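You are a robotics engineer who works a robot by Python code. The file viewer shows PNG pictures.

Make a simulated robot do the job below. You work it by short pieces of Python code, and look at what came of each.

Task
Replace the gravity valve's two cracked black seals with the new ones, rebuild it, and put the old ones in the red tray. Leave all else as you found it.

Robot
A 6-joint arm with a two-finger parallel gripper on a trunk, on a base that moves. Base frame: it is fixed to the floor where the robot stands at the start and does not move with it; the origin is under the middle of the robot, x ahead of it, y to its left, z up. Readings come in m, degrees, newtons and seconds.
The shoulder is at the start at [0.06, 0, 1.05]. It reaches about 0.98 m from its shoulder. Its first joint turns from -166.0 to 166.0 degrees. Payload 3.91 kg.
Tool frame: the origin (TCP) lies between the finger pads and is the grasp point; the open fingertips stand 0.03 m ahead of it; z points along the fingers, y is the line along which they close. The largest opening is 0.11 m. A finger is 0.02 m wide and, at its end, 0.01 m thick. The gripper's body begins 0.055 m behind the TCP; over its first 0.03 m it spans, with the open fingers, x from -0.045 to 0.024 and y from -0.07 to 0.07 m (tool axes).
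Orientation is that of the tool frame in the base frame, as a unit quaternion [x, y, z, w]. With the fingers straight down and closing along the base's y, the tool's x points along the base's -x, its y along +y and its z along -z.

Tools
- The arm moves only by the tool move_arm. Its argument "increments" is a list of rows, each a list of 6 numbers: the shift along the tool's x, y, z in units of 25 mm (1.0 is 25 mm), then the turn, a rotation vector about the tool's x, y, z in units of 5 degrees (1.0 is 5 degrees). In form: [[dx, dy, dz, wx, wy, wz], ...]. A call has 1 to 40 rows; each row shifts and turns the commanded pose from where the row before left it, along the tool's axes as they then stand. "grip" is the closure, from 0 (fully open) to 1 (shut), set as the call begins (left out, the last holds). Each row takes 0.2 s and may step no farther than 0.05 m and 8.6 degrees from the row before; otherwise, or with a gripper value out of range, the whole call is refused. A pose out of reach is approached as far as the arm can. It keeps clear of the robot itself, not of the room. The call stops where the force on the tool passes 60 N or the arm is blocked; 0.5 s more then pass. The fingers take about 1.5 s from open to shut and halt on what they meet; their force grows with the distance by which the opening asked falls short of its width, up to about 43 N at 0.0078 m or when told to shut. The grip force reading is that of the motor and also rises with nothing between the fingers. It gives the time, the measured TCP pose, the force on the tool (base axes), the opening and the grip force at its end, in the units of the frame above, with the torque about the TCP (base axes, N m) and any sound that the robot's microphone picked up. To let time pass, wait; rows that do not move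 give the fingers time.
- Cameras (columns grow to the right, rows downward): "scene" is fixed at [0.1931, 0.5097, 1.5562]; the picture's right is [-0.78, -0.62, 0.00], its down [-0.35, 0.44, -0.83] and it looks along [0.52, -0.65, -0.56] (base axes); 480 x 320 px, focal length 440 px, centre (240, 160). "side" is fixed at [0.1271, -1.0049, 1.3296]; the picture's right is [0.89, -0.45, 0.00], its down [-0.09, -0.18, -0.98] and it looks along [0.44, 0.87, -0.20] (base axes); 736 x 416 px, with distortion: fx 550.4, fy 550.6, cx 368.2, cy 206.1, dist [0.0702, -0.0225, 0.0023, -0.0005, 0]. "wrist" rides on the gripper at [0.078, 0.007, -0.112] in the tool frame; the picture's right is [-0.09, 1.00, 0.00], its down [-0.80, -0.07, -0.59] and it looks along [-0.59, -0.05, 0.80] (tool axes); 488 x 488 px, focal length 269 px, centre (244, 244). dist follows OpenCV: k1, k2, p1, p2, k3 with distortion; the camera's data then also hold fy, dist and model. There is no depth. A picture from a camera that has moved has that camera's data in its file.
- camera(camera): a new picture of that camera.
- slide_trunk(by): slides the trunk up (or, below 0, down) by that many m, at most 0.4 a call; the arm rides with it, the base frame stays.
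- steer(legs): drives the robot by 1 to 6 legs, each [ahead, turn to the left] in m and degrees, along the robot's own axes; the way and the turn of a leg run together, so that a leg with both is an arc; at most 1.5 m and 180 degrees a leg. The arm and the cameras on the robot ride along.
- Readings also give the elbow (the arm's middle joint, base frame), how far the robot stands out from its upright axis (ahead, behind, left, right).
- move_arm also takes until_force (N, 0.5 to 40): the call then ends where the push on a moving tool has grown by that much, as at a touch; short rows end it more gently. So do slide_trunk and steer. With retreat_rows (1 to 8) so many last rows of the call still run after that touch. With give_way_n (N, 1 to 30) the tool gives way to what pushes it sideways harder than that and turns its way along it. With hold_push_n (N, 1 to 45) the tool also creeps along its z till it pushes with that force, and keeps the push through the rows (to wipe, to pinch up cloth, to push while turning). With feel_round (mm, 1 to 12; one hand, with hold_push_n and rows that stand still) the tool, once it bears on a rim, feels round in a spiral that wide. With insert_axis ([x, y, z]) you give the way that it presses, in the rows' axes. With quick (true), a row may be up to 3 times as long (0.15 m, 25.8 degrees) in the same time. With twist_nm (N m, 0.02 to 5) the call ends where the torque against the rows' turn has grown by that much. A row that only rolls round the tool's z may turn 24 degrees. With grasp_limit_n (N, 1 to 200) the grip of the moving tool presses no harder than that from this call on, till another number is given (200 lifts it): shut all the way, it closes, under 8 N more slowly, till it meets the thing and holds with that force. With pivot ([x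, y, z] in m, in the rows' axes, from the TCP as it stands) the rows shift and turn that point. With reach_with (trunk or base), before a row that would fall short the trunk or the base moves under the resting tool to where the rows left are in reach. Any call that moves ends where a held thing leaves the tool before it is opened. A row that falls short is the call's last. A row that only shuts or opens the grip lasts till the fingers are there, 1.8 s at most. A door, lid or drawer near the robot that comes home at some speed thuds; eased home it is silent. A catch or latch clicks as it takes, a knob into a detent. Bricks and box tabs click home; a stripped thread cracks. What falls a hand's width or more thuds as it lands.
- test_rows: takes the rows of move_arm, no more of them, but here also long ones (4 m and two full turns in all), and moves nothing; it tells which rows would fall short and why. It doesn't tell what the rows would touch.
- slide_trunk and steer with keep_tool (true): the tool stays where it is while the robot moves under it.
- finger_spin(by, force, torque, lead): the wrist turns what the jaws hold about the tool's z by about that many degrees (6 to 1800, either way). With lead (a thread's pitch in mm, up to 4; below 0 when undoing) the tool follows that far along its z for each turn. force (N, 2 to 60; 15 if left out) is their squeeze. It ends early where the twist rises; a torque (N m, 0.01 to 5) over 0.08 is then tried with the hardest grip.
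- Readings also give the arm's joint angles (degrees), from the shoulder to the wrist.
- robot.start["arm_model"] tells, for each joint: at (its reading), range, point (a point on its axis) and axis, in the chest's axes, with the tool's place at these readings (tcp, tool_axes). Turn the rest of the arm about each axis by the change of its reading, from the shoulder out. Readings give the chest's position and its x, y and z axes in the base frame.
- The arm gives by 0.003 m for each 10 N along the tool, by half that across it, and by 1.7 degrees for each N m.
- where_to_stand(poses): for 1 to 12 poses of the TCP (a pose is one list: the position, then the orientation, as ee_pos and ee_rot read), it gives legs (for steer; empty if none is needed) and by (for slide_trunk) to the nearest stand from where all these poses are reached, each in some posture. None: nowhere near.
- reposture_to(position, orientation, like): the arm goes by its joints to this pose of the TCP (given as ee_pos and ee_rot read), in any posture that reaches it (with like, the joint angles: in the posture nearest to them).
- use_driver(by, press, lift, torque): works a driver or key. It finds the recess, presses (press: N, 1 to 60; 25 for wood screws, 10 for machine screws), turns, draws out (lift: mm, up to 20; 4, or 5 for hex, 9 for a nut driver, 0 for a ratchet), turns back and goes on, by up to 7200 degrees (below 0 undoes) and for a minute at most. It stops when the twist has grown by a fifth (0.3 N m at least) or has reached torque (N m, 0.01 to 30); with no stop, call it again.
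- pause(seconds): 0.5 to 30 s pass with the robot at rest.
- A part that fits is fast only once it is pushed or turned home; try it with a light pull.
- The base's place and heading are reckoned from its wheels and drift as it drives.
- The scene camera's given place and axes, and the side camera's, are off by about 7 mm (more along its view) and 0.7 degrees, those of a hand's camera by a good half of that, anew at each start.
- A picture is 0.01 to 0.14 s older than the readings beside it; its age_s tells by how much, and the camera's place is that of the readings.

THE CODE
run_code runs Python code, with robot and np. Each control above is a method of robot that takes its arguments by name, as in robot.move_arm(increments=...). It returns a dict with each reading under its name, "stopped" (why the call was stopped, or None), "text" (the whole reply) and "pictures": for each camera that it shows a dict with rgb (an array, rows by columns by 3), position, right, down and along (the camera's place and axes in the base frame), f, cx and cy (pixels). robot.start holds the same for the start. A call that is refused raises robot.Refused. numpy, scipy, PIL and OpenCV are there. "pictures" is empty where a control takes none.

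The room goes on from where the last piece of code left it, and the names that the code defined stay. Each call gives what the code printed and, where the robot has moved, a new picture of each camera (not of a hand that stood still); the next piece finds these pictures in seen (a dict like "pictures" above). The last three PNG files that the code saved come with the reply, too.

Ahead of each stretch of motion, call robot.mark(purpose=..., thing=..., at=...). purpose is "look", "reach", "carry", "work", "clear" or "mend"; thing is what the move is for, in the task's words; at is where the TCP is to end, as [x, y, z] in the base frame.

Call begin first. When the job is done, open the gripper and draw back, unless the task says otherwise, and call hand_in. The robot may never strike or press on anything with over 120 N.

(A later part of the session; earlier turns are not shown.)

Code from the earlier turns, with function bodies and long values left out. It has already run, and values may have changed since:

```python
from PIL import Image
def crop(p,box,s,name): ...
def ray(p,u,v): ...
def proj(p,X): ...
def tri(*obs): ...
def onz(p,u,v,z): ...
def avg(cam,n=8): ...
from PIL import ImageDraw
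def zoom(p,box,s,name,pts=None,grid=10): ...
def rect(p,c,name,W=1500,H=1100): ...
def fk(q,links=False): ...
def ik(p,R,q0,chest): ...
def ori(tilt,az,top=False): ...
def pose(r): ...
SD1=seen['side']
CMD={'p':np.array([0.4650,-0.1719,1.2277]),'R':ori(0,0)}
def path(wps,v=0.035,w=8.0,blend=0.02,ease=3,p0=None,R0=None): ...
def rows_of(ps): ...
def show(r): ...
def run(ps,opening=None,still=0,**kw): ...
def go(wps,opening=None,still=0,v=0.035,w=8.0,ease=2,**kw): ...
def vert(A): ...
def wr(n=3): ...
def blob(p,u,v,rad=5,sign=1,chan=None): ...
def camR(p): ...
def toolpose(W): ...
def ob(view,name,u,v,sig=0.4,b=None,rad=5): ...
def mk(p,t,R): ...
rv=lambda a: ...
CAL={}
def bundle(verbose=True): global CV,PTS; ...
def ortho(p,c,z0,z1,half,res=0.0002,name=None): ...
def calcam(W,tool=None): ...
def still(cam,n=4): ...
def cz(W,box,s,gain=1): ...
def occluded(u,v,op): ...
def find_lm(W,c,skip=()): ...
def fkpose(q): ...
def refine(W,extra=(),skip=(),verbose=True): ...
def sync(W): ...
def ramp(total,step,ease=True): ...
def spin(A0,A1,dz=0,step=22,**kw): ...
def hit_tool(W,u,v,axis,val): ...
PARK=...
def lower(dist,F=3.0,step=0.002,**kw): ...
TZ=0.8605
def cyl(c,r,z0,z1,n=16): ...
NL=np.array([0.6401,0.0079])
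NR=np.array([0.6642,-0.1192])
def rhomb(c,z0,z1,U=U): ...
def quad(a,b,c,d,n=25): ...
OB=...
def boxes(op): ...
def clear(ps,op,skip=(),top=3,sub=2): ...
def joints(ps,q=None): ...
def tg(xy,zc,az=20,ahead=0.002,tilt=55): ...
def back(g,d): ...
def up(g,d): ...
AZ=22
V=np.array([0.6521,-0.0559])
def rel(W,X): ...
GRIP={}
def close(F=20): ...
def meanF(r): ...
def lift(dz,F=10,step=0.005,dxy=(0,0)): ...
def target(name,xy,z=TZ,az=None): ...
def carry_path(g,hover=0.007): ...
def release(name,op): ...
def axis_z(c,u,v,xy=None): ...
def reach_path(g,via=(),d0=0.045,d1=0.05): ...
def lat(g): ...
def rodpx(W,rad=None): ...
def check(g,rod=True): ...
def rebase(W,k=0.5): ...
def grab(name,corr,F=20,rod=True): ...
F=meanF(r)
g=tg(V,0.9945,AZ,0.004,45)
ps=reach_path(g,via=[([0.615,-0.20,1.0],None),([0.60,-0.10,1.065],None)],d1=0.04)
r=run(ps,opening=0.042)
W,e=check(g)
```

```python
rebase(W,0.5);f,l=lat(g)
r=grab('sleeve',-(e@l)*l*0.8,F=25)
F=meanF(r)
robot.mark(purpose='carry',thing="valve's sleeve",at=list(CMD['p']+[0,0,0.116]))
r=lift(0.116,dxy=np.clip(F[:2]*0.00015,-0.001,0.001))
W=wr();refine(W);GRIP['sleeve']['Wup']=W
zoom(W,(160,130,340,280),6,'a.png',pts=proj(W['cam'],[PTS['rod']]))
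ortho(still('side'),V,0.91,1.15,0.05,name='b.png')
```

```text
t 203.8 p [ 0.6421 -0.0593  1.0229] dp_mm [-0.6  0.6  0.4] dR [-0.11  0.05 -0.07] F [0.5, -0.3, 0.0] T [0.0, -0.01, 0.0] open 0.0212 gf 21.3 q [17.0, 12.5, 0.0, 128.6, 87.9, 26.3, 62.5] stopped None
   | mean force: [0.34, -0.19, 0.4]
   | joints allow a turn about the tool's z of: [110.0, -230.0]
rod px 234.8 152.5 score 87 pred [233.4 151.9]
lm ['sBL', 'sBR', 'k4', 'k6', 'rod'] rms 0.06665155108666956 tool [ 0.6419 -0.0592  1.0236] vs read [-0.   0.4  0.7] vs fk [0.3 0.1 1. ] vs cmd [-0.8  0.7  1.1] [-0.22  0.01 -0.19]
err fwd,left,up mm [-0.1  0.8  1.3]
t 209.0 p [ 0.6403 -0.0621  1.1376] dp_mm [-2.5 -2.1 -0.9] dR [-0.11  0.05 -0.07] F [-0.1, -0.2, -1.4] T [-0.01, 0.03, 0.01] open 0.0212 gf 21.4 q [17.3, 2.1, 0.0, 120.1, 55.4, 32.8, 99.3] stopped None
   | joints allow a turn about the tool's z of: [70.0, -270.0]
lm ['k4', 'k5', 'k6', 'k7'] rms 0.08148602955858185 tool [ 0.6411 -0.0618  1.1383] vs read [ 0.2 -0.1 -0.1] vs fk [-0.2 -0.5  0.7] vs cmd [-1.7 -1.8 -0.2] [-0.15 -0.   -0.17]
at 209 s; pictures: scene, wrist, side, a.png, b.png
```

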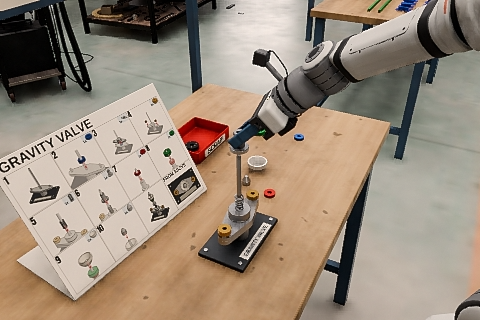

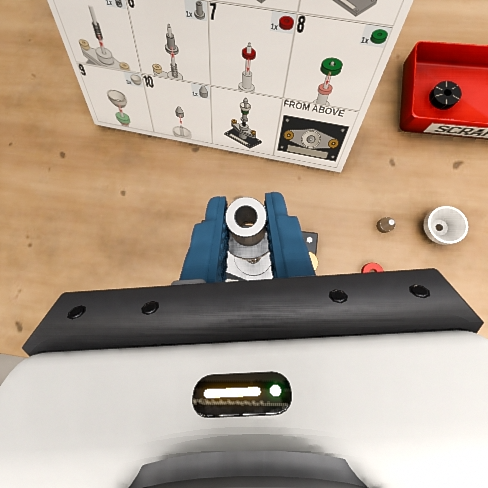

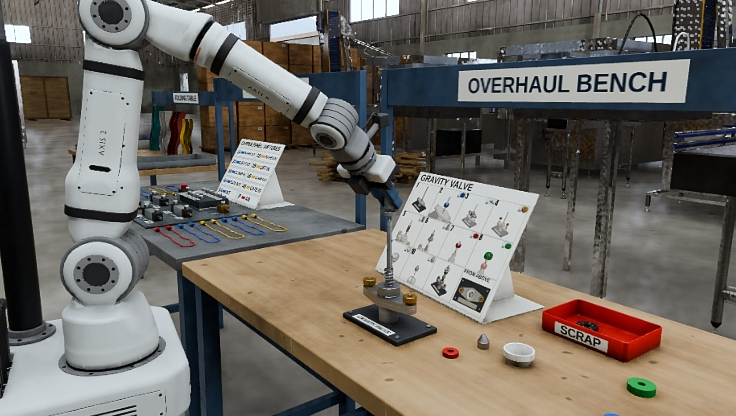

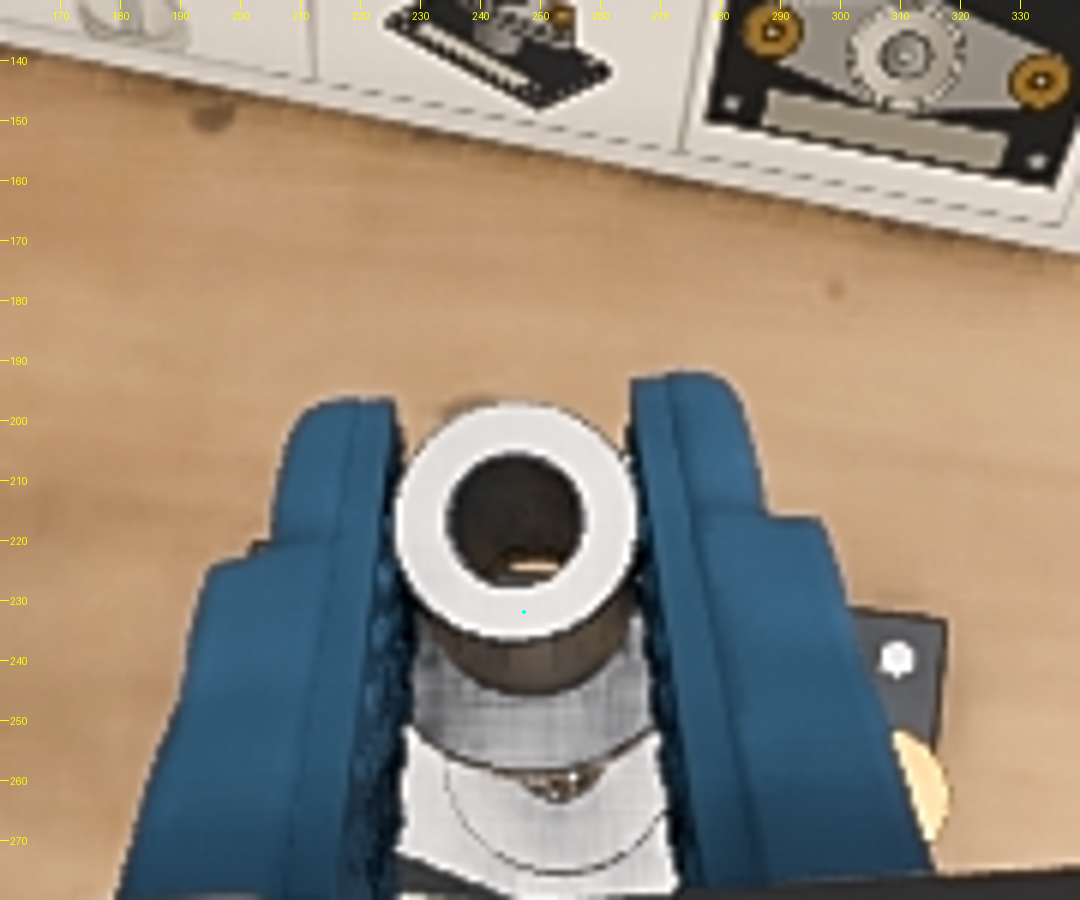

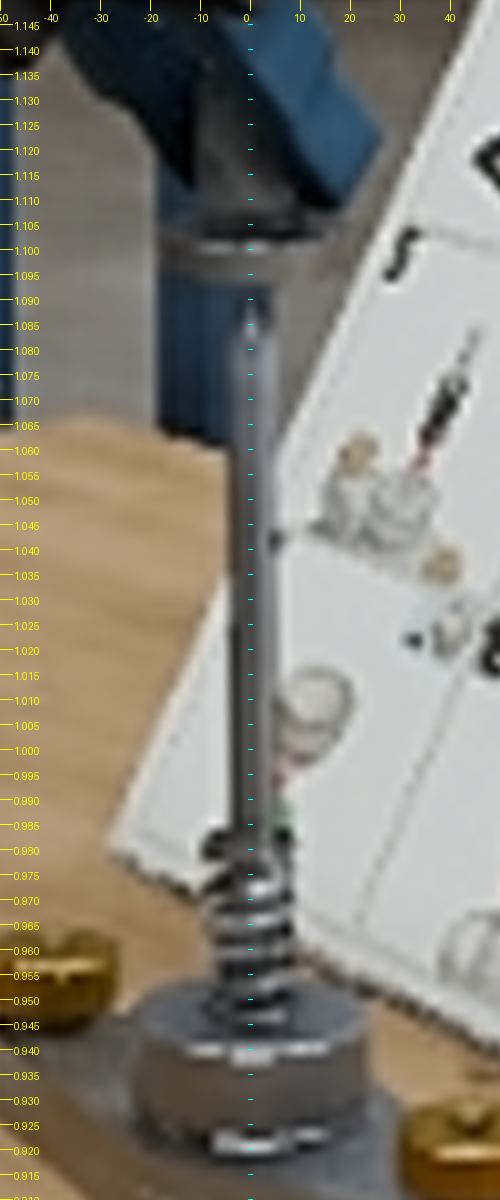

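```python
del OB['sleeve']
PARK['sleeve']=np.array([0.712,-0.283]);PARK['spring']=np.array([0.734,-0.342])
g=target('sleeve',PARK['sleeve']);ps=carry_path(g);clear(ps,0.022,top=4);joints(ps)
robot.mark(purpose='carry',thing="valve's sleeve",at=list(g[0]))
r=run(ps)
W=release('sleeve',0.040);print(g[0])
OB['sleeve']=np.vstack([cyl(PARK['sleeve'],0.018,TZ,TZ+0.007),cyl(PARK['sleeve'],0.0105,TZ,TZ+0.04)])
g=tg(V,0.9535,AZ,0.003,47)
ps=reach_path(g,via=[([0.625,-0.225,0.99],None),([0.595,-0.10,1.03],g[1])],d1=0.04);clear(ps,0.036,top=6);joints(ps)
```

```text
clear [('rod', np.float64(18.0), 'ftip-1', 2), ('table_f', np.float64(18.3), 'ftip1', 13), ('cup', np.float64(22.8), 'ftip1', 13), ('red', np.float64(26.1), 'ftip-1', 13), ('table', np.float64(37.4), 'fing1', 13), ('tip', np.float64(44.7), 'ftip-1', 13)] rows 14
q min [ 18.   2.   0. 101.  55.  33.  56.] max [ 38.  42.   0. 119.  76.  41.  99.] end [ 38.  42.   0. 101.  76.  39.  56.] maxstep 6.0 err 0.0
t 212.3 p [ 0.7003 -0.2869  0.9055] dp_mm [-1.5 -0.6 -1.6] dR [-0.11  0.05 -0.07] F [0.2, 0.0, -1.0] T [-0.01, -0.01, -0.01] open 0.0212 gf 21.7 q [38.5, 41.6, 0.0, 101.5, 76.8, 39.1, 55.6] stopped None
   | joints allow a turn about the tool's z of: [110.0, -220.0]
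t 213.8 p [ 0.7023 -0.2861  0.8998] dp_mm [0.5 0.2 6.7] dR [-0.13 -0.17 -0.23] F [0.8, 0.3, -0.6] T [0.02, 0.01, -0.03] open 0.0212 gf 21.5 q [38.5, 42.2, 0.0, 101.4, 77.3, 38.9, 54.9] stopped stopped in row 5: the force on the tool changed by as much as was asked; the commanded pose now lies on the row's line, as far along as the tool got
   | joints allow a turn about the tool's z of: [110.0, -220.0]
   | stopped in row 5: the force on the tool changed by as much as was asked; the commanded pose now lies on the row's line, as far along as the tool got
   touch z 0.8999
lm ['sBR', 'k6', 'k7'] rms 0.17390136207481902 tool [ 0.7006 -0.2867  0.9011] vs read [-1.5  0.2  0.7] vs fk [-0.5  0.5  1.1] vs cmd [-1.2 -0.4  1.2] [-0.03 -0.01 -0.22]
t 214.4 p [ 0.7025 -0.2862  0.8996] dp_mm [ 0.7  0.1 -0.3] dR [-0.13 -0.17 -0.23] F [-1.2, 0.0, -0.1] T [0.03, 0.02, 0.0] open 0.0397 gf 0.0 q [38.4, 42.2, 0.0, 101.3, 77.3, 38.9, 54.9] stopped None
   | mean force: [0.17, 0.12, -0.24]
   | joints allow a turn about the tool's z of: [110.0, -220.0]
lm ['sBR', 'k6', 'k7'] rms 0.13274209434607956 tool [ 0.701  -0.2868  0.9009] vs read [-1.4  0.2  0.5] vs fk [-1.2 -0.1  0.2] vs cmd [-0.8 -0.5  0.9] [-0.03 -0.02 -0.21]
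[ 0.7018 -0.2863  0.9001]
clear [('sleeve', np.float64(6.0), 'ftip1', 0), ('bonnet', np.float64(6.5), 'ftip1', 14), ('spring', np.float64(7.5), 'ftip-1', 12), ('rod', np.float64(12.0), 'ftip-1', 11), ('table_f', np.float64(12.5), 'ftip1', 0), ('red', np.float64(17.6), 'ftip-1', 0), ('cup', np.float64(20.2), 'ftip1', 0), ('nL', np.float64(24.0), 'ftip-1', 14)] rows 15
q min [ 18.  12.   0. 102.  74.  29.  42.] max [ 41.  42.   0. 133. 106.  41.  58.] end [ 18.  18.   0. 131. 106.  29.  42.] maxstep 6.0 err 0.0
at 214 s; pictures: scene, wrist, side
```

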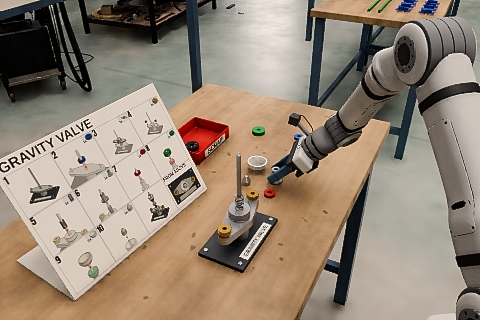

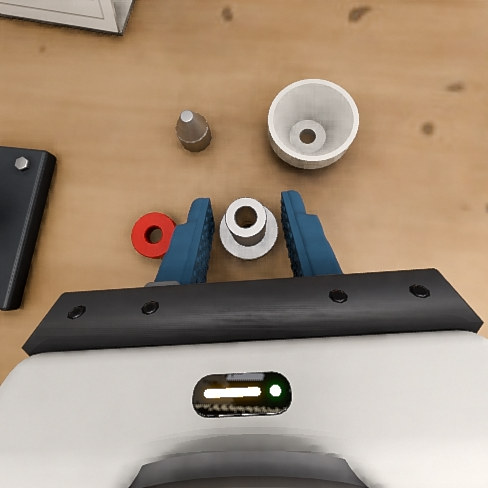

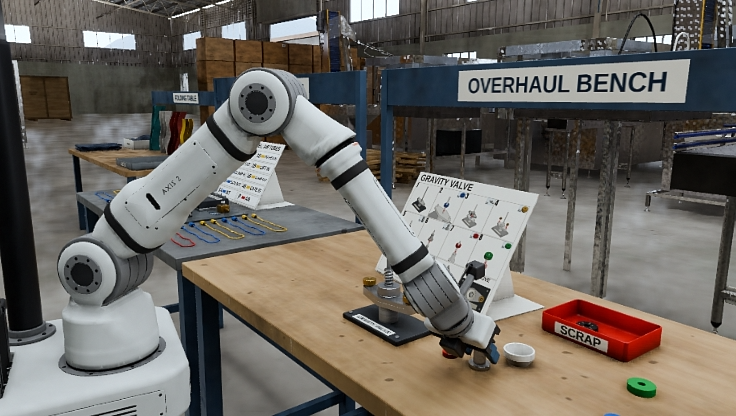

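```python
robot.mark(purpose='reach',thing="valve's spring",at=list(g[0]))
r=run(ps,opening=0.038)
W,e=check(g)
zoom(W,(160,90,340,280),6,'a.png',pts=proj(W['cam'],[PTS['rod'],[*V,0.984]]))
```

```text
t 217.9 p [ 0.6388 -0.0611  0.9801] dp_mm [-1.7 -0.5 -0.7] dR [-0.2   0.26  0.31] F [-0.3, -0.1, -0.1] T [-0.03, 0.03, 0.01] open 0.0381 gf 0.1 q [17.8, 17.8, 0.0, 131.3, 105.2, 29.1, 42.7] stopped None
   | joints allow a turn about the tool's z of: [130.0, -210.0]
rod px 188.6 -67.7 score 86 pred [191.8 -71.7]
lm ['sBL', 'sBR', 'k4', 'k6', 'rod'] rms 0.1642949919278518 tool [ 0.6397 -0.0611  0.981 ] vs read [0.5 0.4 0.4] vs fk [ 0.1 -0.8  0.4] vs cmd [-0.8 -0.5  0.2] [-0.1   0.27  0.24]
err fwd,left,up mm [-0.9 -0.2  0.2]
at 218 s; pictures: scene, wrist, side, a.png
```

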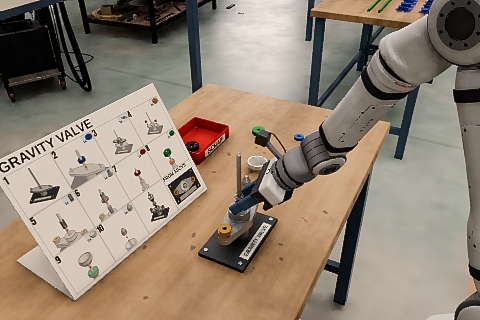

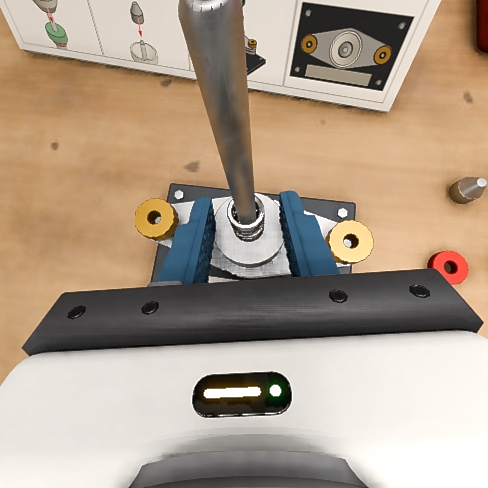

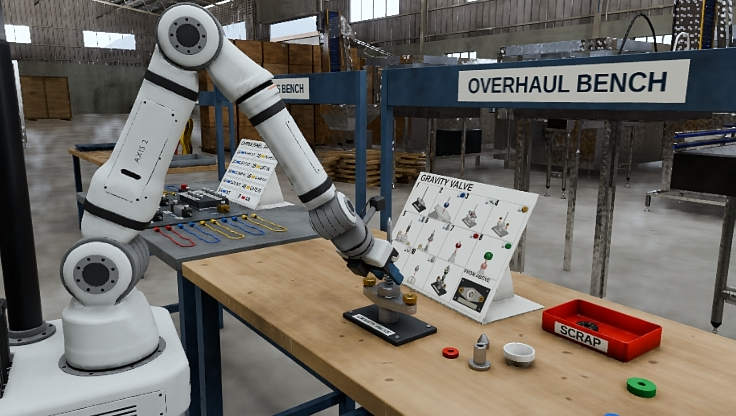

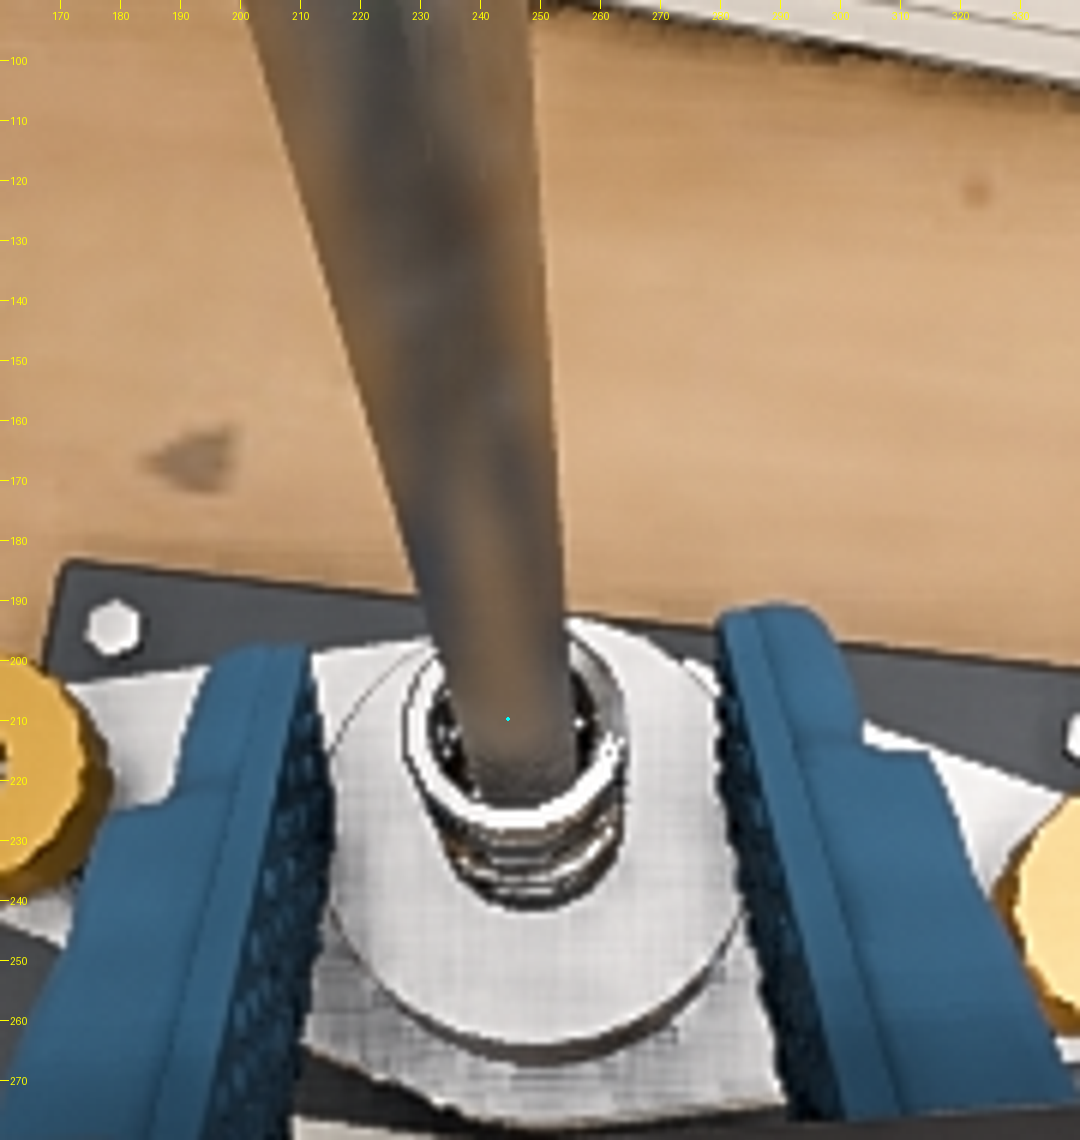

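```python
def check(g,rod=True):
    W=wr();refine(W,verbose=False);ex=[]
    u,v=proj(W['cam'],PTS['rod'])[0]
    if rod and 30<v<270 and 30<u<460:
        s,u,v=rodpx(W);print('rod px',round(u,1),round(v,1),'score',round(s),'pred',proj(W['cam'],PTS['rod'])[0].round(1))
        if s>25: ex=[('rod',u,v)]
    refine(W,extra=ex)
    e=W['tool'][0]-g[0];f,l=lat(g)
    print('err fwd,left,up mm',np.round([e@f*1000,e@l*1000,e[2]*1000],1));return W,e
W,e=check(g);W_spr=W
rebase(W,0.5);f,l=lat(g)
r=grab('spring',np.zeros(3),F=15)
F=meanF(r)
robot.mark(purpose='carry',thing="valve's spring",at=list(CMD['p']+[0,0,0.154]))
r=lift(0.154,F=8,dxy=np.clip(F[:2]*0.00015,-0.001,0.001))
W=wr();refine(W);GRIP['spring']['Wup']=W
zoom(W,(160,130,340,280),6,'a.png',pts=proj(W['cam'],[PTS['rod']]))
ortho(still('side'),V,0.89,1.15,0.06,name='b.png')
```

```text
lm ['sBL', 'sBR', 'k4', 'k6'] rms 0.09432593601238519 tool [ 0.6395 -0.0608  0.9808] vs read [0.3 0.7 0.2] vs fk [-0.1 -0.5  0.2] vs cmd [-1.  -0.2 -0. ] [-0.14  0.19  0.21]
err fwd,left,up mm [-1.   0.2 -0. ]
t 219.7 p [ 0.6406 -0.0595  0.9811] dp_mm [0.6 1.2 0.3] dR [-0.12  0.38  0.37] F [0.1, 1.1, 1.7] T [0.05, -0.02, 0.02] open 0.019 gf 11.9 q [17.7, 17.9, 0.0, 131.3, 105.3, 29.0, 42.8] stopped None
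   | mean force: [-0.22, 0.04, -0.1]
   | joints allow a turn about the tool's z of: [130.0, -210.0]
lm ['sBL', 'sBR', 'k4', 'k6'] rms 0.12563107304766244 tool [ 0.6398 -0.0599  0.9809] vs read [-0.   0.2  0.2] vs fk [ 0.2 -0.1  1.3] vs cmd [-0.2  0.8  0.1] [-0.14  0.26  0.2 ]
err fwd,left,up mm [-0.3  0.9  0.1]
t 226.3 p [ 0.6391 -0.0604  1.1339] dp_mm [-0.9  0.3 -0.9] dR [-0.11  0.27  0.11] F [-0.2, 0.2, -0.3] T [0.0, -0.03, -0.01] open 0.0184 gf 12.4 q [17.9, 2.0, 0.0, 121.6, 60.7, 32.4, 93.7] stopped None
   | joints allow a turn about the tool's z of: [80.0, -260.0]
lm ['k4', 'k5', 'k6', 'k7'] rms 0.06796961433797573 tool [ 0.6393 -0.0617  1.1342] vs read [-0.1 -0.3 -0.2] vs fk [-0.2 -0.2 -0. ] vs cmd [-0.7 -1.  -0.6] [-0.17  0.31  0.09]
at 226 s; pictures: scene, wrist, side, a.png, b.png
```

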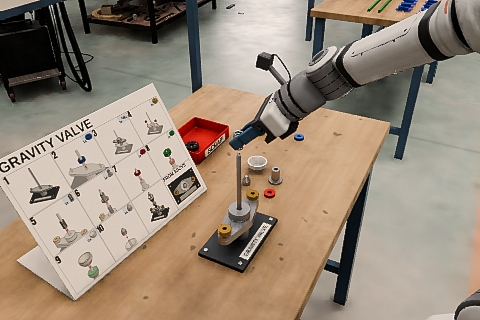

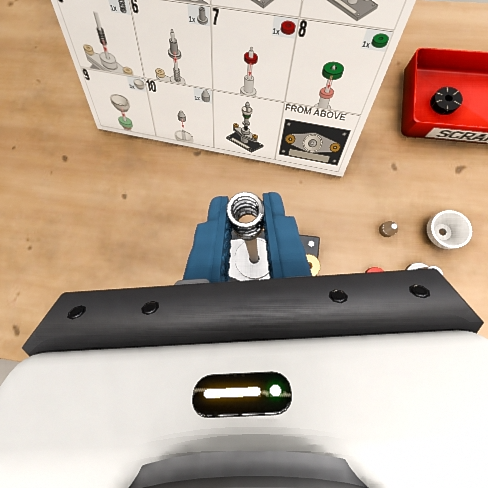

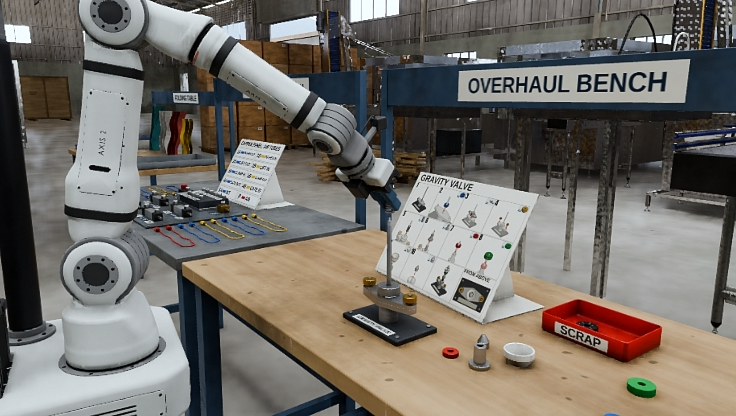

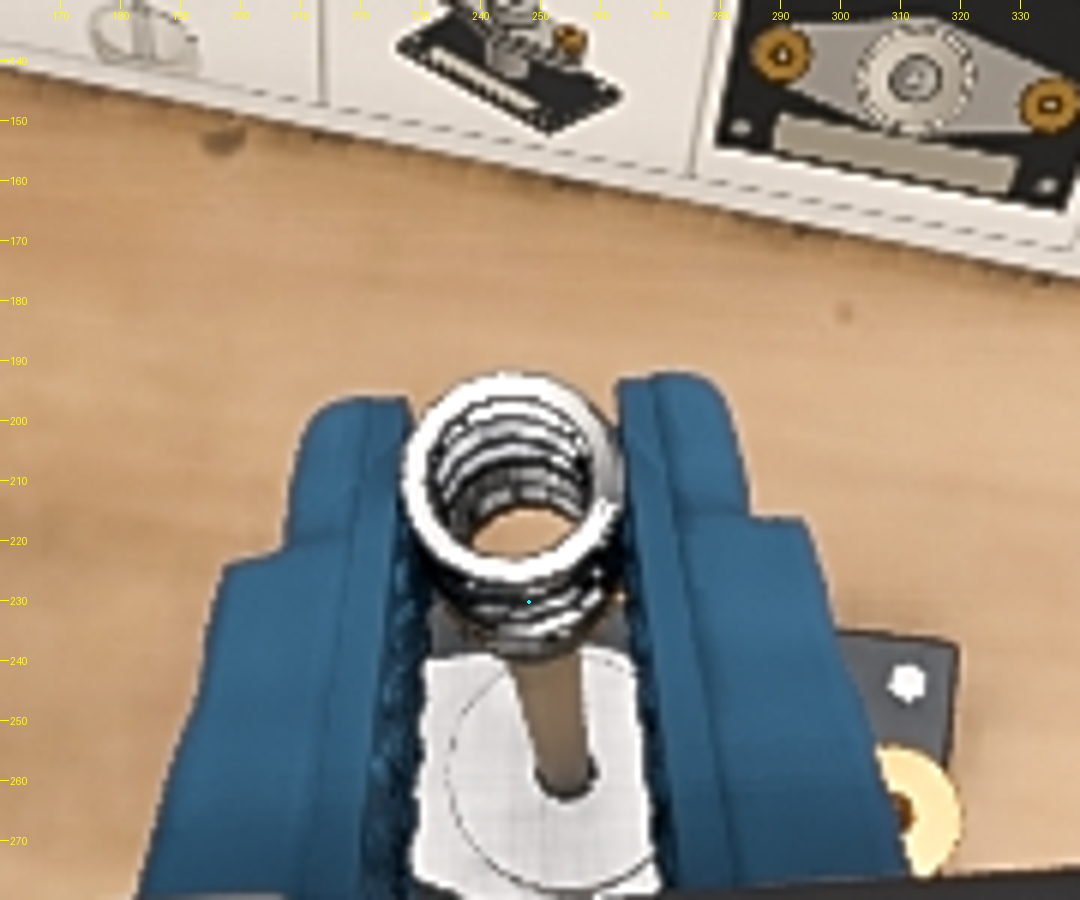

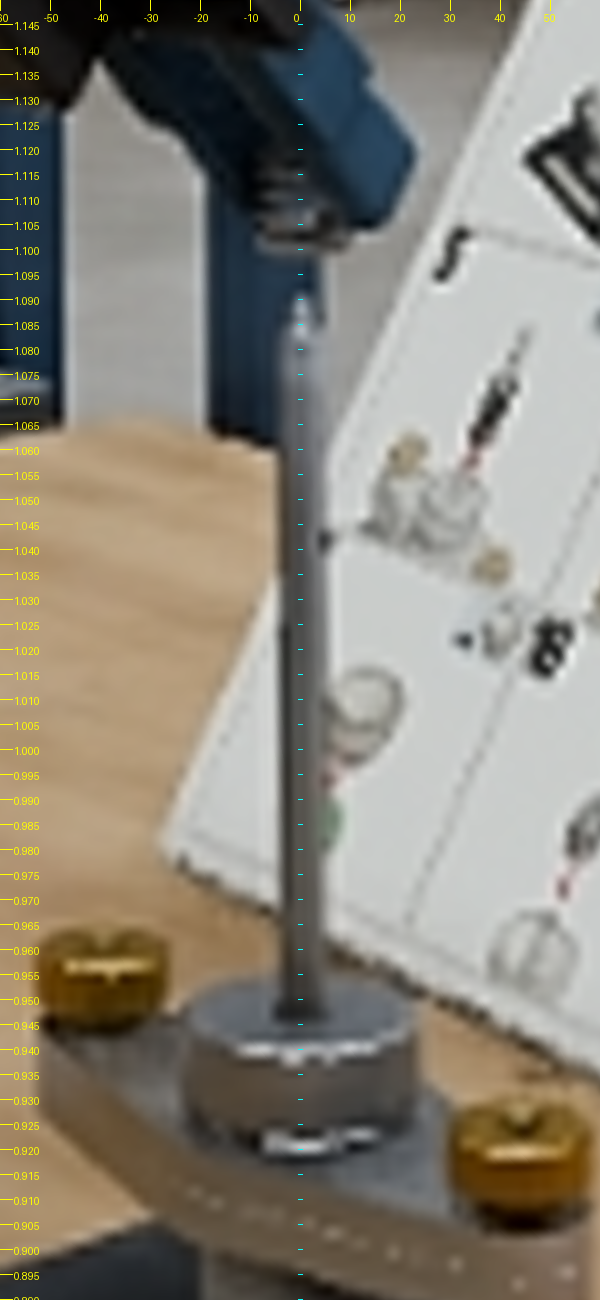

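```python
del OB['spring']
g=target('spring',PARK['spring']);ps=carry_path(g);clear(ps,0.02,top=4);joints(ps)
robot.mark(purpose='carry',thing="valve's spring",at=list(g[0]))
r=run(ps)
W=release('spring',0.036);print(g[0])
OB['spring']=cyl(PARK['spring'],0.0095,TZ,TZ+0.037)
Dn=still('side')
ortho(Dn,NL,0.90,0.96,0.03,res=0.00008,name='a.png')
ortho(CV['D'],NR,0.90,0.96,0.03,res=0.00008,name='b.png')
zoom(W_spr,(120,170,400,280),5,'c.png')
```

```text
clear [('table_f', np.float64(12.7), 'ftip1', 14), ('rod', np.float64(14.9), 'ftip-1', 0), ('cup', np.float64(20.1), 'ftip-1', 14), ('sleeve', np.float64(23.2), 'ftip-1', 11), ('table', np.float64(31.1), 'fing1', 14), ('tip', np.float64(82.5), 'ftip-1', 13)] rows 15
q min [18.  2.  0. 90. 61. 33. 60.] max [ 42.  48.   0. 121.  71.  45.  93.] end [42. 48.  0. 90. 71. 44. 60.] maxstep 5.0 err 0.0
t 229.7 p [ 0.7199 -0.347   0.9004] dp_mm [-1.8 -1.  -0.5] dR [-0.05  0.29  0.25] F [0.9, 0.4, 0.9] T [-0.02, 0.0, -0.02] open 0.0184 gf 12.9 q [42.2, 47.9, 0.0, 89.8, 70.9, 44.0, 60.7] stopped None
   | joints allow a turn about the tool's z of: [110.0, -230.0]
t 231.5 p [ 0.7194 -0.3473  0.8932] dp_mm [-2.3 -1.3  6.3] dR [-0.11  0.27  0.11] F [0.1, 0.4, 1.8] T [0.02, -0.01, 0.0] open 0.0184 gf 12.6 q [42.3, 48.7, 0.0, 89.9, 71.7, 43.8, 59.5] stopped stopped in row 6: the force on the tool changed by as much as was asked; the commanded pose now lies on the row's line, as far along as the tool got
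   | joints allow a turn about the tool's z of: [110.0, -230.0]
   | stopped in row 6: the force on the tool changed by as much as was asked; the commanded pose now lies on the row's line, as far along as the tool got
   touch z 0.8928
lm ['k6', 'k7'] rms 0.05927063210173002 tool [ 0.7188 -0.3469  0.8932] vs read [-1.1  0.4 -0.5] vs fk [-1.1  0.   0.8] vs cmd [-3.  -1.   0.4] [-0.14  0.28  0.13]
t 232.0 p [ 0.7195 -0.3472  0.8928] dp_mm [-2.2 -1.2  0. ] dR [-0.11  0.27  0.11] F [-0.6, 0.7, -0.9] T [-0.03, 0.01, 0.02] open 0.0365 gf 0.0 q [42.3, 48.7, 0.0, 89.9, 71.7, 43.7, 59.5] stopped None
   | mean force: [0.08, -0.22, 0.43]
   | joints allow a turn about the tool's z of: [110.0, -230.0]
lm ['k6', 'k7'] rms 0.09084676120503858 tool [ 0.7189 -0.3469  0.8928] vs read [-1.   0.4 -0.5] vs fk [-0.9  0.4  0.6] vs cmd [-2.8 -0.9  0.1] [-0.13  0.29  0.12]
[ 0.7217 -0.346   0.8939]
at 232 s; pictures: scene, wrist, side, a.png, b.png, c.png
```

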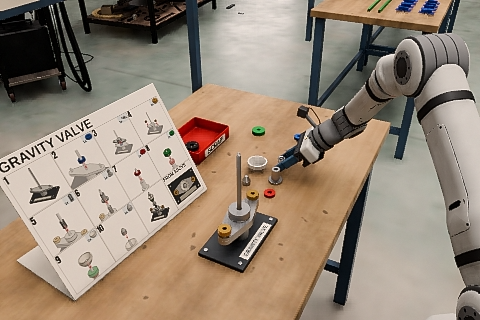

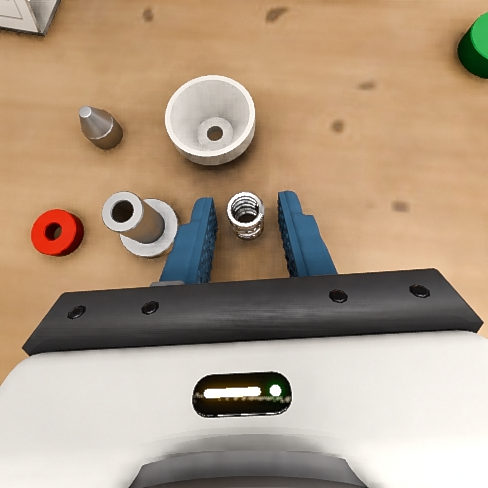

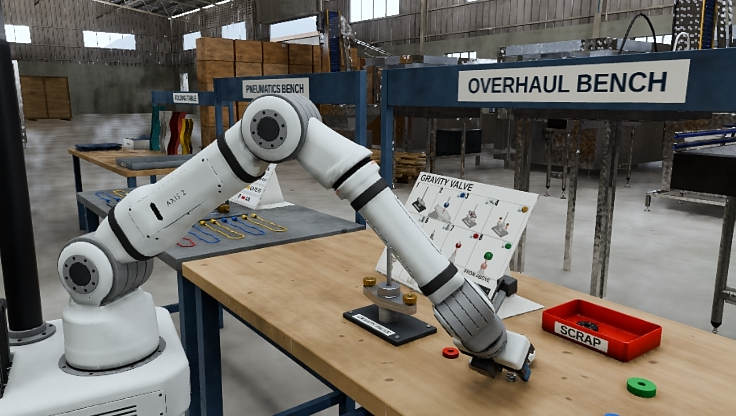

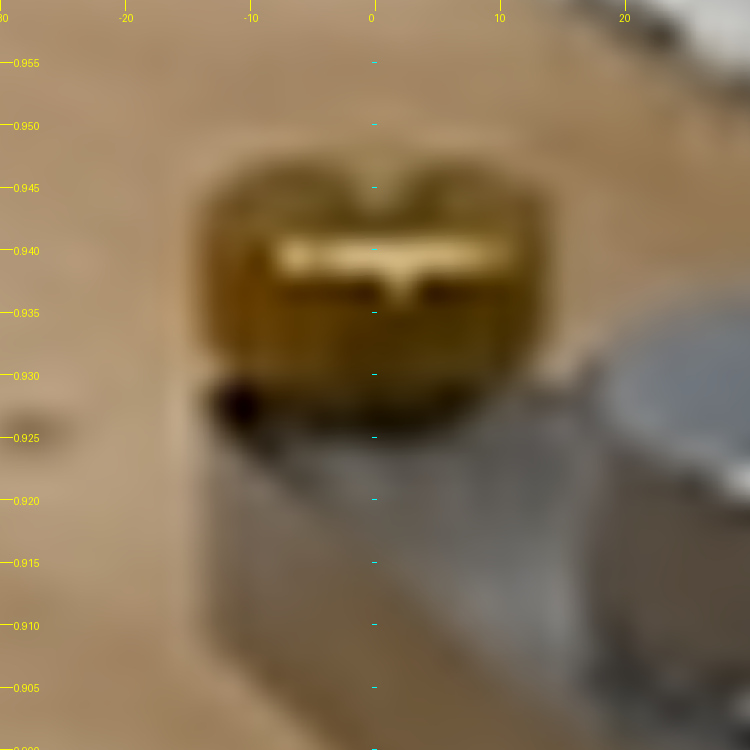

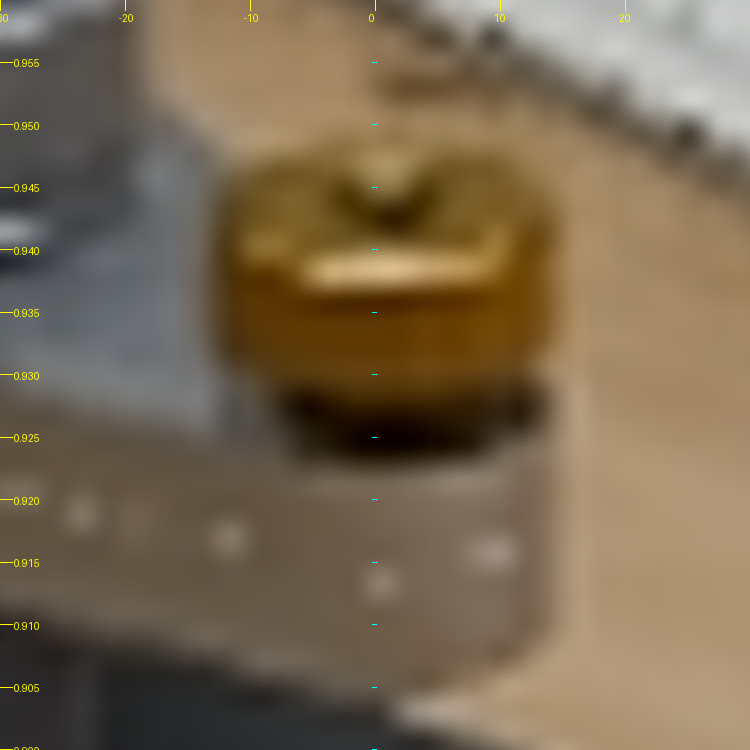

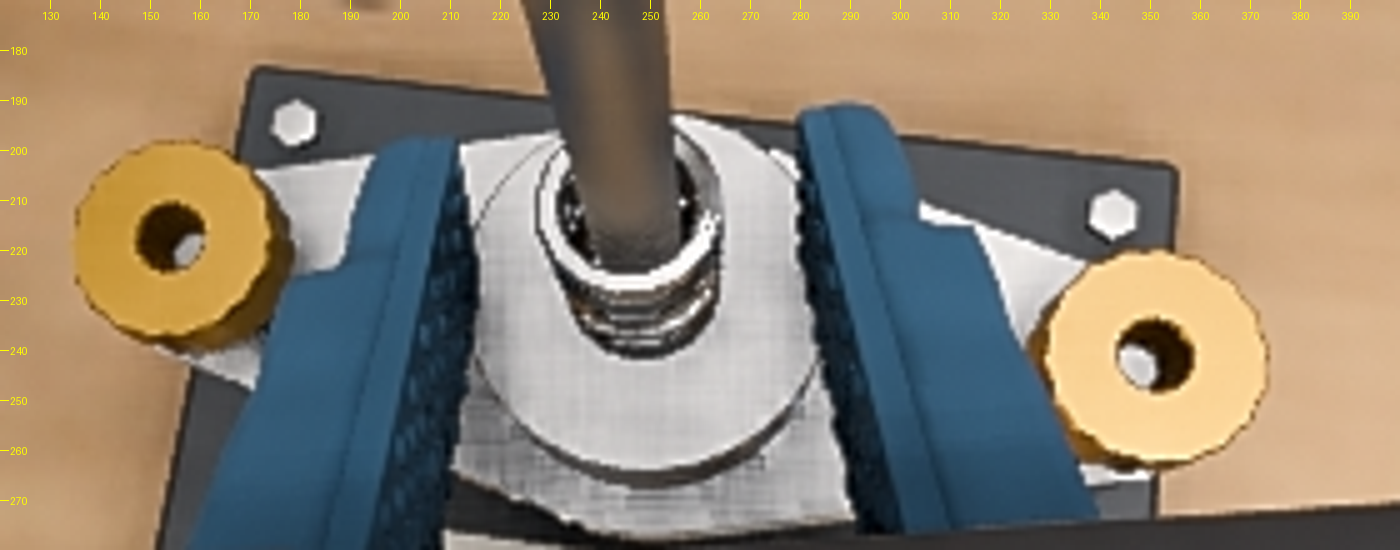

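```python
def overlay(cam,tool,op,box,s,name,which=('body','back','cam','flange')):
    im=zoom(cam,box,s,name,grid=0);im2=im.copy();d=ImageDraw.Draw(im2);p,R=tool
    for bn,(lo,hi) in boxes(op).items():
        if bn not in which: continue
        C=np.array([[x,y,z] for x in (lo[0],hi[0]) for y in (lo[1],hi[1]) for z in (lo[2],hi[2])]);uv=(proj(cam,C@R.T+p)-box[:2])*s
        for i in range(8):
            for j in (1,2,4):
                if not i&j: d.line([tuple(uv[i]),tuple(uv[i|j])],fill=(0,255,255) if bn!='back' else (255,255,0))
    a=np.hstack([im,im2]).astype(float);Image.fromarray((255*(a/255)**0.7).astype(np.uint8)).save(name)
overlay(Dn,W['tool'],0.036,(455,300,545,395),9,'a.png')
overlay(still('scene'),W['tool'],0.036,(270,95,345,180),10,'b.png')
SD1c=dict(CV['D']);SD1c['rgb']=SD1['rgb'];overlay(SD1c,CAL['tools']['W1'],0.11,(280,60,370,160),9,'c.png')
```

```text
at 232 s; pictures: a.png, b.png, c.png
```

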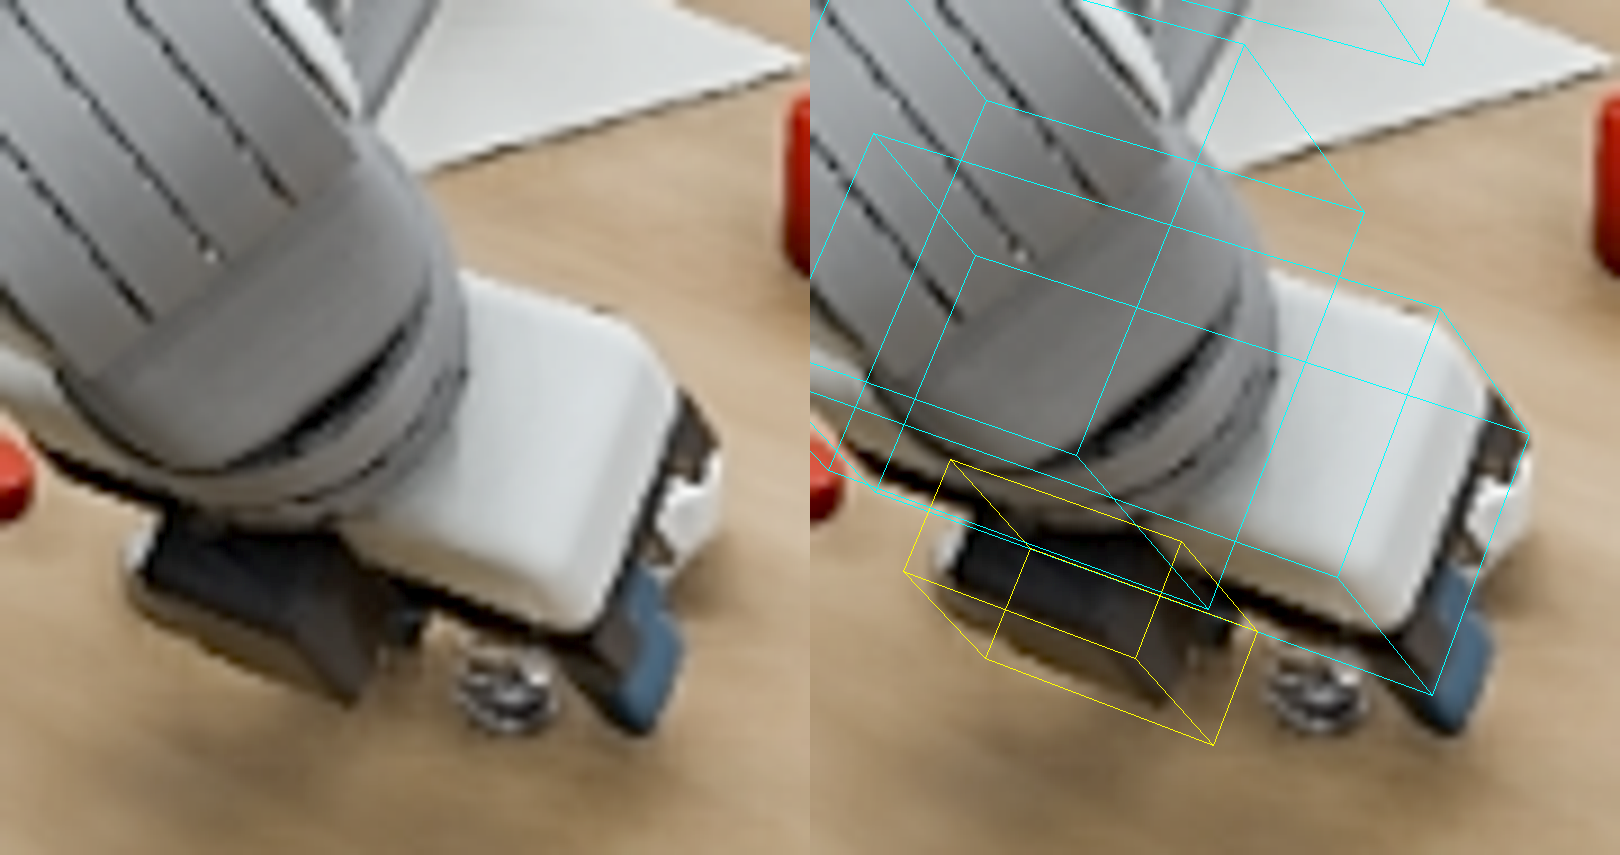

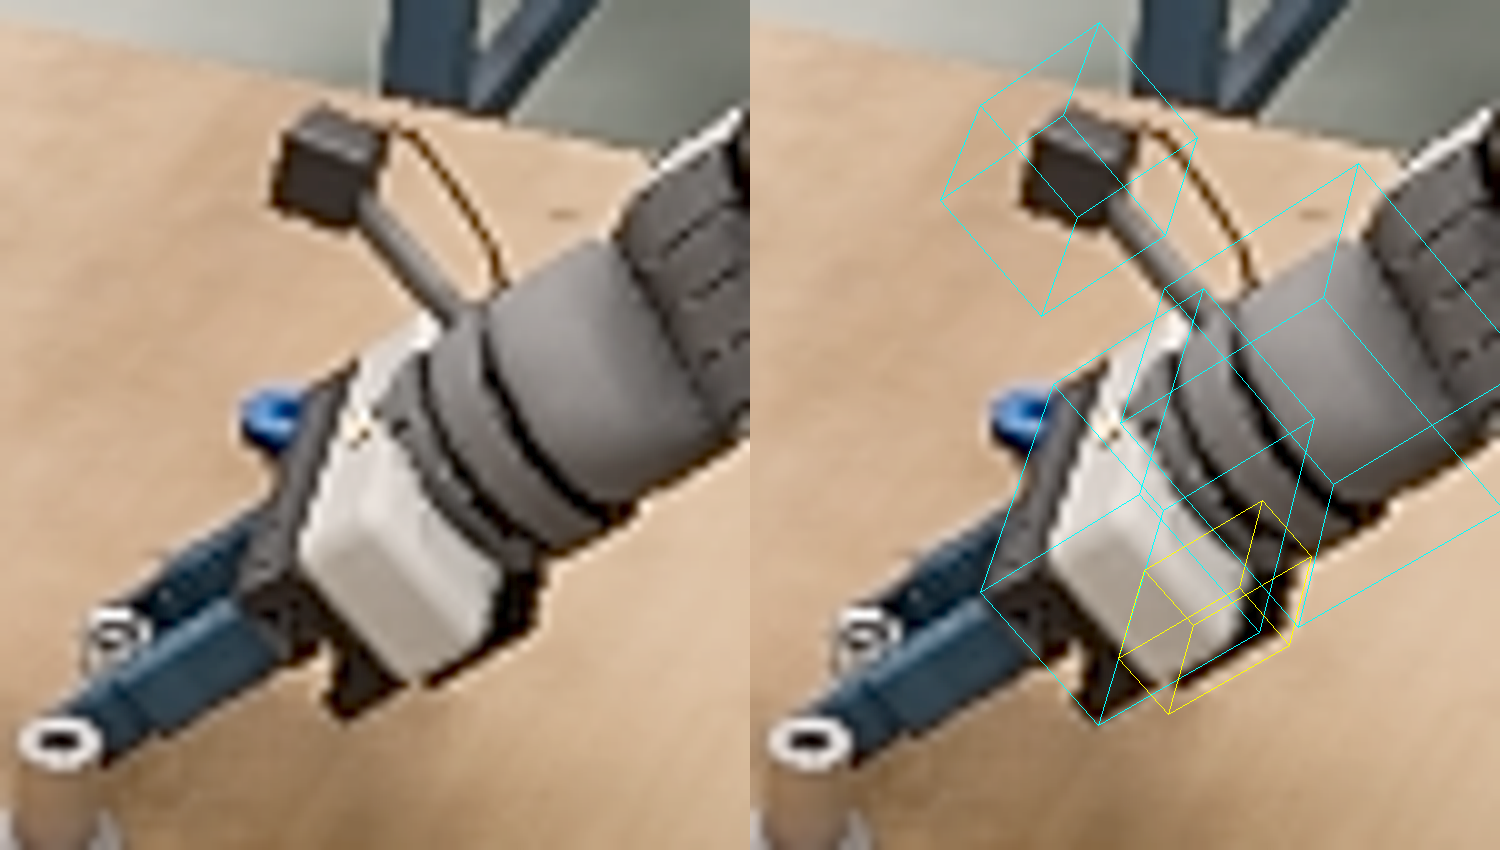

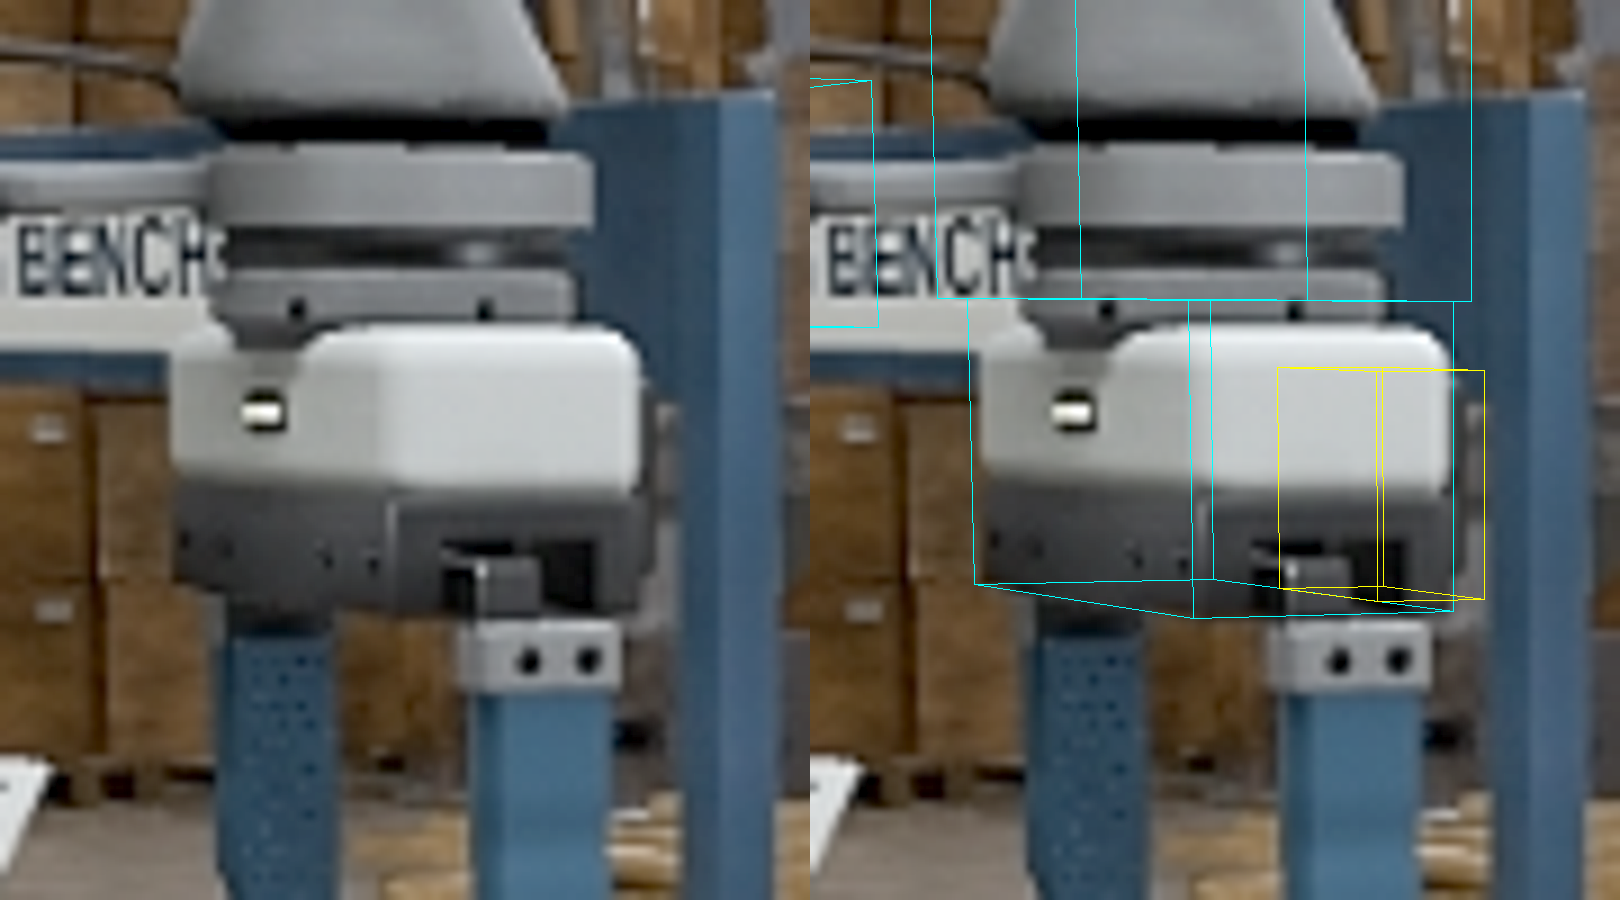

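```python
rebase(W,0.4)
NL=PTS['nL'][:2].copy();NR=PTS['nR'][:2].copy();print(NL,NR,(NL+NR)/2,np.linalg.norm(NL-NR))
U=(NL-NR)/np.linalg.norm(NL-NR);AL=np.degrees(np.arctan2(U[1],U[0]));AR=AL+180;print(AL)
OB['rod']=cyl(V,0.005,0.92,1.091,16)
g=(np.array([*NL,0.962]),vert(AL-56));xh=g[1][:,0]
cur=(CMD['p'].copy(),CMD['R'].copy());b=back(cur,0.045)
wps=[(b[0]+[0,0,0.02],b[1],0.02),([0.60,-0.25,1.01],ori(35,22,True)),([0.535,-0.08,1.03],ori(8,35,True)),([0.585,0.04,1.02],g[1]),(g[0]+xh*0.014+[0,0,0.03],g[1],0.03),(g[0]+xh*0.001,g[1],0.014)]
ps=path(wps,v=0.042,ease=3);clear(ps,0.042,top=5);joints(ps)
clear(ps[:-5],0.042,top=3)
```

```text
[0.64   0.0079] [ 0.6642 -0.1196] [ 0.6521 -0.0558] 0.12974461285796907
100.76665791455927
clear [('bonnet', np.float64(4.0), 'ftip1', 22), ('table_f', np.float64(6.0), 'ftip1', 0), ('nL', np.float64(6.8), 'ftip1', 20), ('rod', np.float64(8.3), 'body', 22), ('spring', np.float64(10.5), 'ftip1', 1), ('sleeve', np.float64(11.5), 'ftip-1', 0), ('flange', np.float64(12.0), 'ftip1', 22)] rows 23
q min [-3.  7.  0. 90.  0. 38. 59.] max [ 44.  48.   0. 124.  72.  51. 139.] end [ -1.  26.   0. 108.   0.  47. 136.] maxstep 11.0 err 0.0
clear [('table_f', np.float64(6.0), 'ftip1', 0), ('spring', np.float64(10.5), 'ftip1', 1), ('sleeve', np.float64(11.5), 'ftip-1', 0), ('cup', np.float64(22.4), 'ftip-1', 0), ('rod', np.float64(23.9), 'body', 17)] rows 18
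at 232 s; pictures: none, as the robot has not moved
```

```python
robot.mark(purpose='reach',thing="left brass nut",at=list(g[0]))
r=run(ps,opening=0.042)
W=wr();refine(W)
print(proj(W['cam'],PTS['nL']))
zoom(W,(160,120,340,290),6,'a.png',pts=proj(W['cam'],[PTS['nL']]))
overlay(still('side'),W['tool'],0.042,(335,205,415,305),9,'b.png')
```

```text
t 236.9 p [0.6399 0.0075 0.9607] dp_mm [-0.8 -1.1 -1.3] dR [-0.15  0.06 -0.1 ] F [0.0, 0.6, -0.4] T [-0.01, 0.0, 0.02] open 0.0424 gf 0.0 q [-1.0, 25.7, 0.0, 108.0, -0.2, 46.3, 136.4] stopped None
   | joints allow a turn about the tool's z of: [30.0, -300.0]
lm ['sBL', 'sBR'] rms 0.11702467670916693 tool [0.6402 0.0079 0.9609] vs read [ 0.  -0.4  0.1] vs fk [0.4 0.1 0.5] vs cmd [-0.5 -0.7 -1.1] [-0.15  0.   -0.03]
[[246.2512 219.6421]]
at 237 s; pictures: scene, wrist, side, a.png, b.png
```

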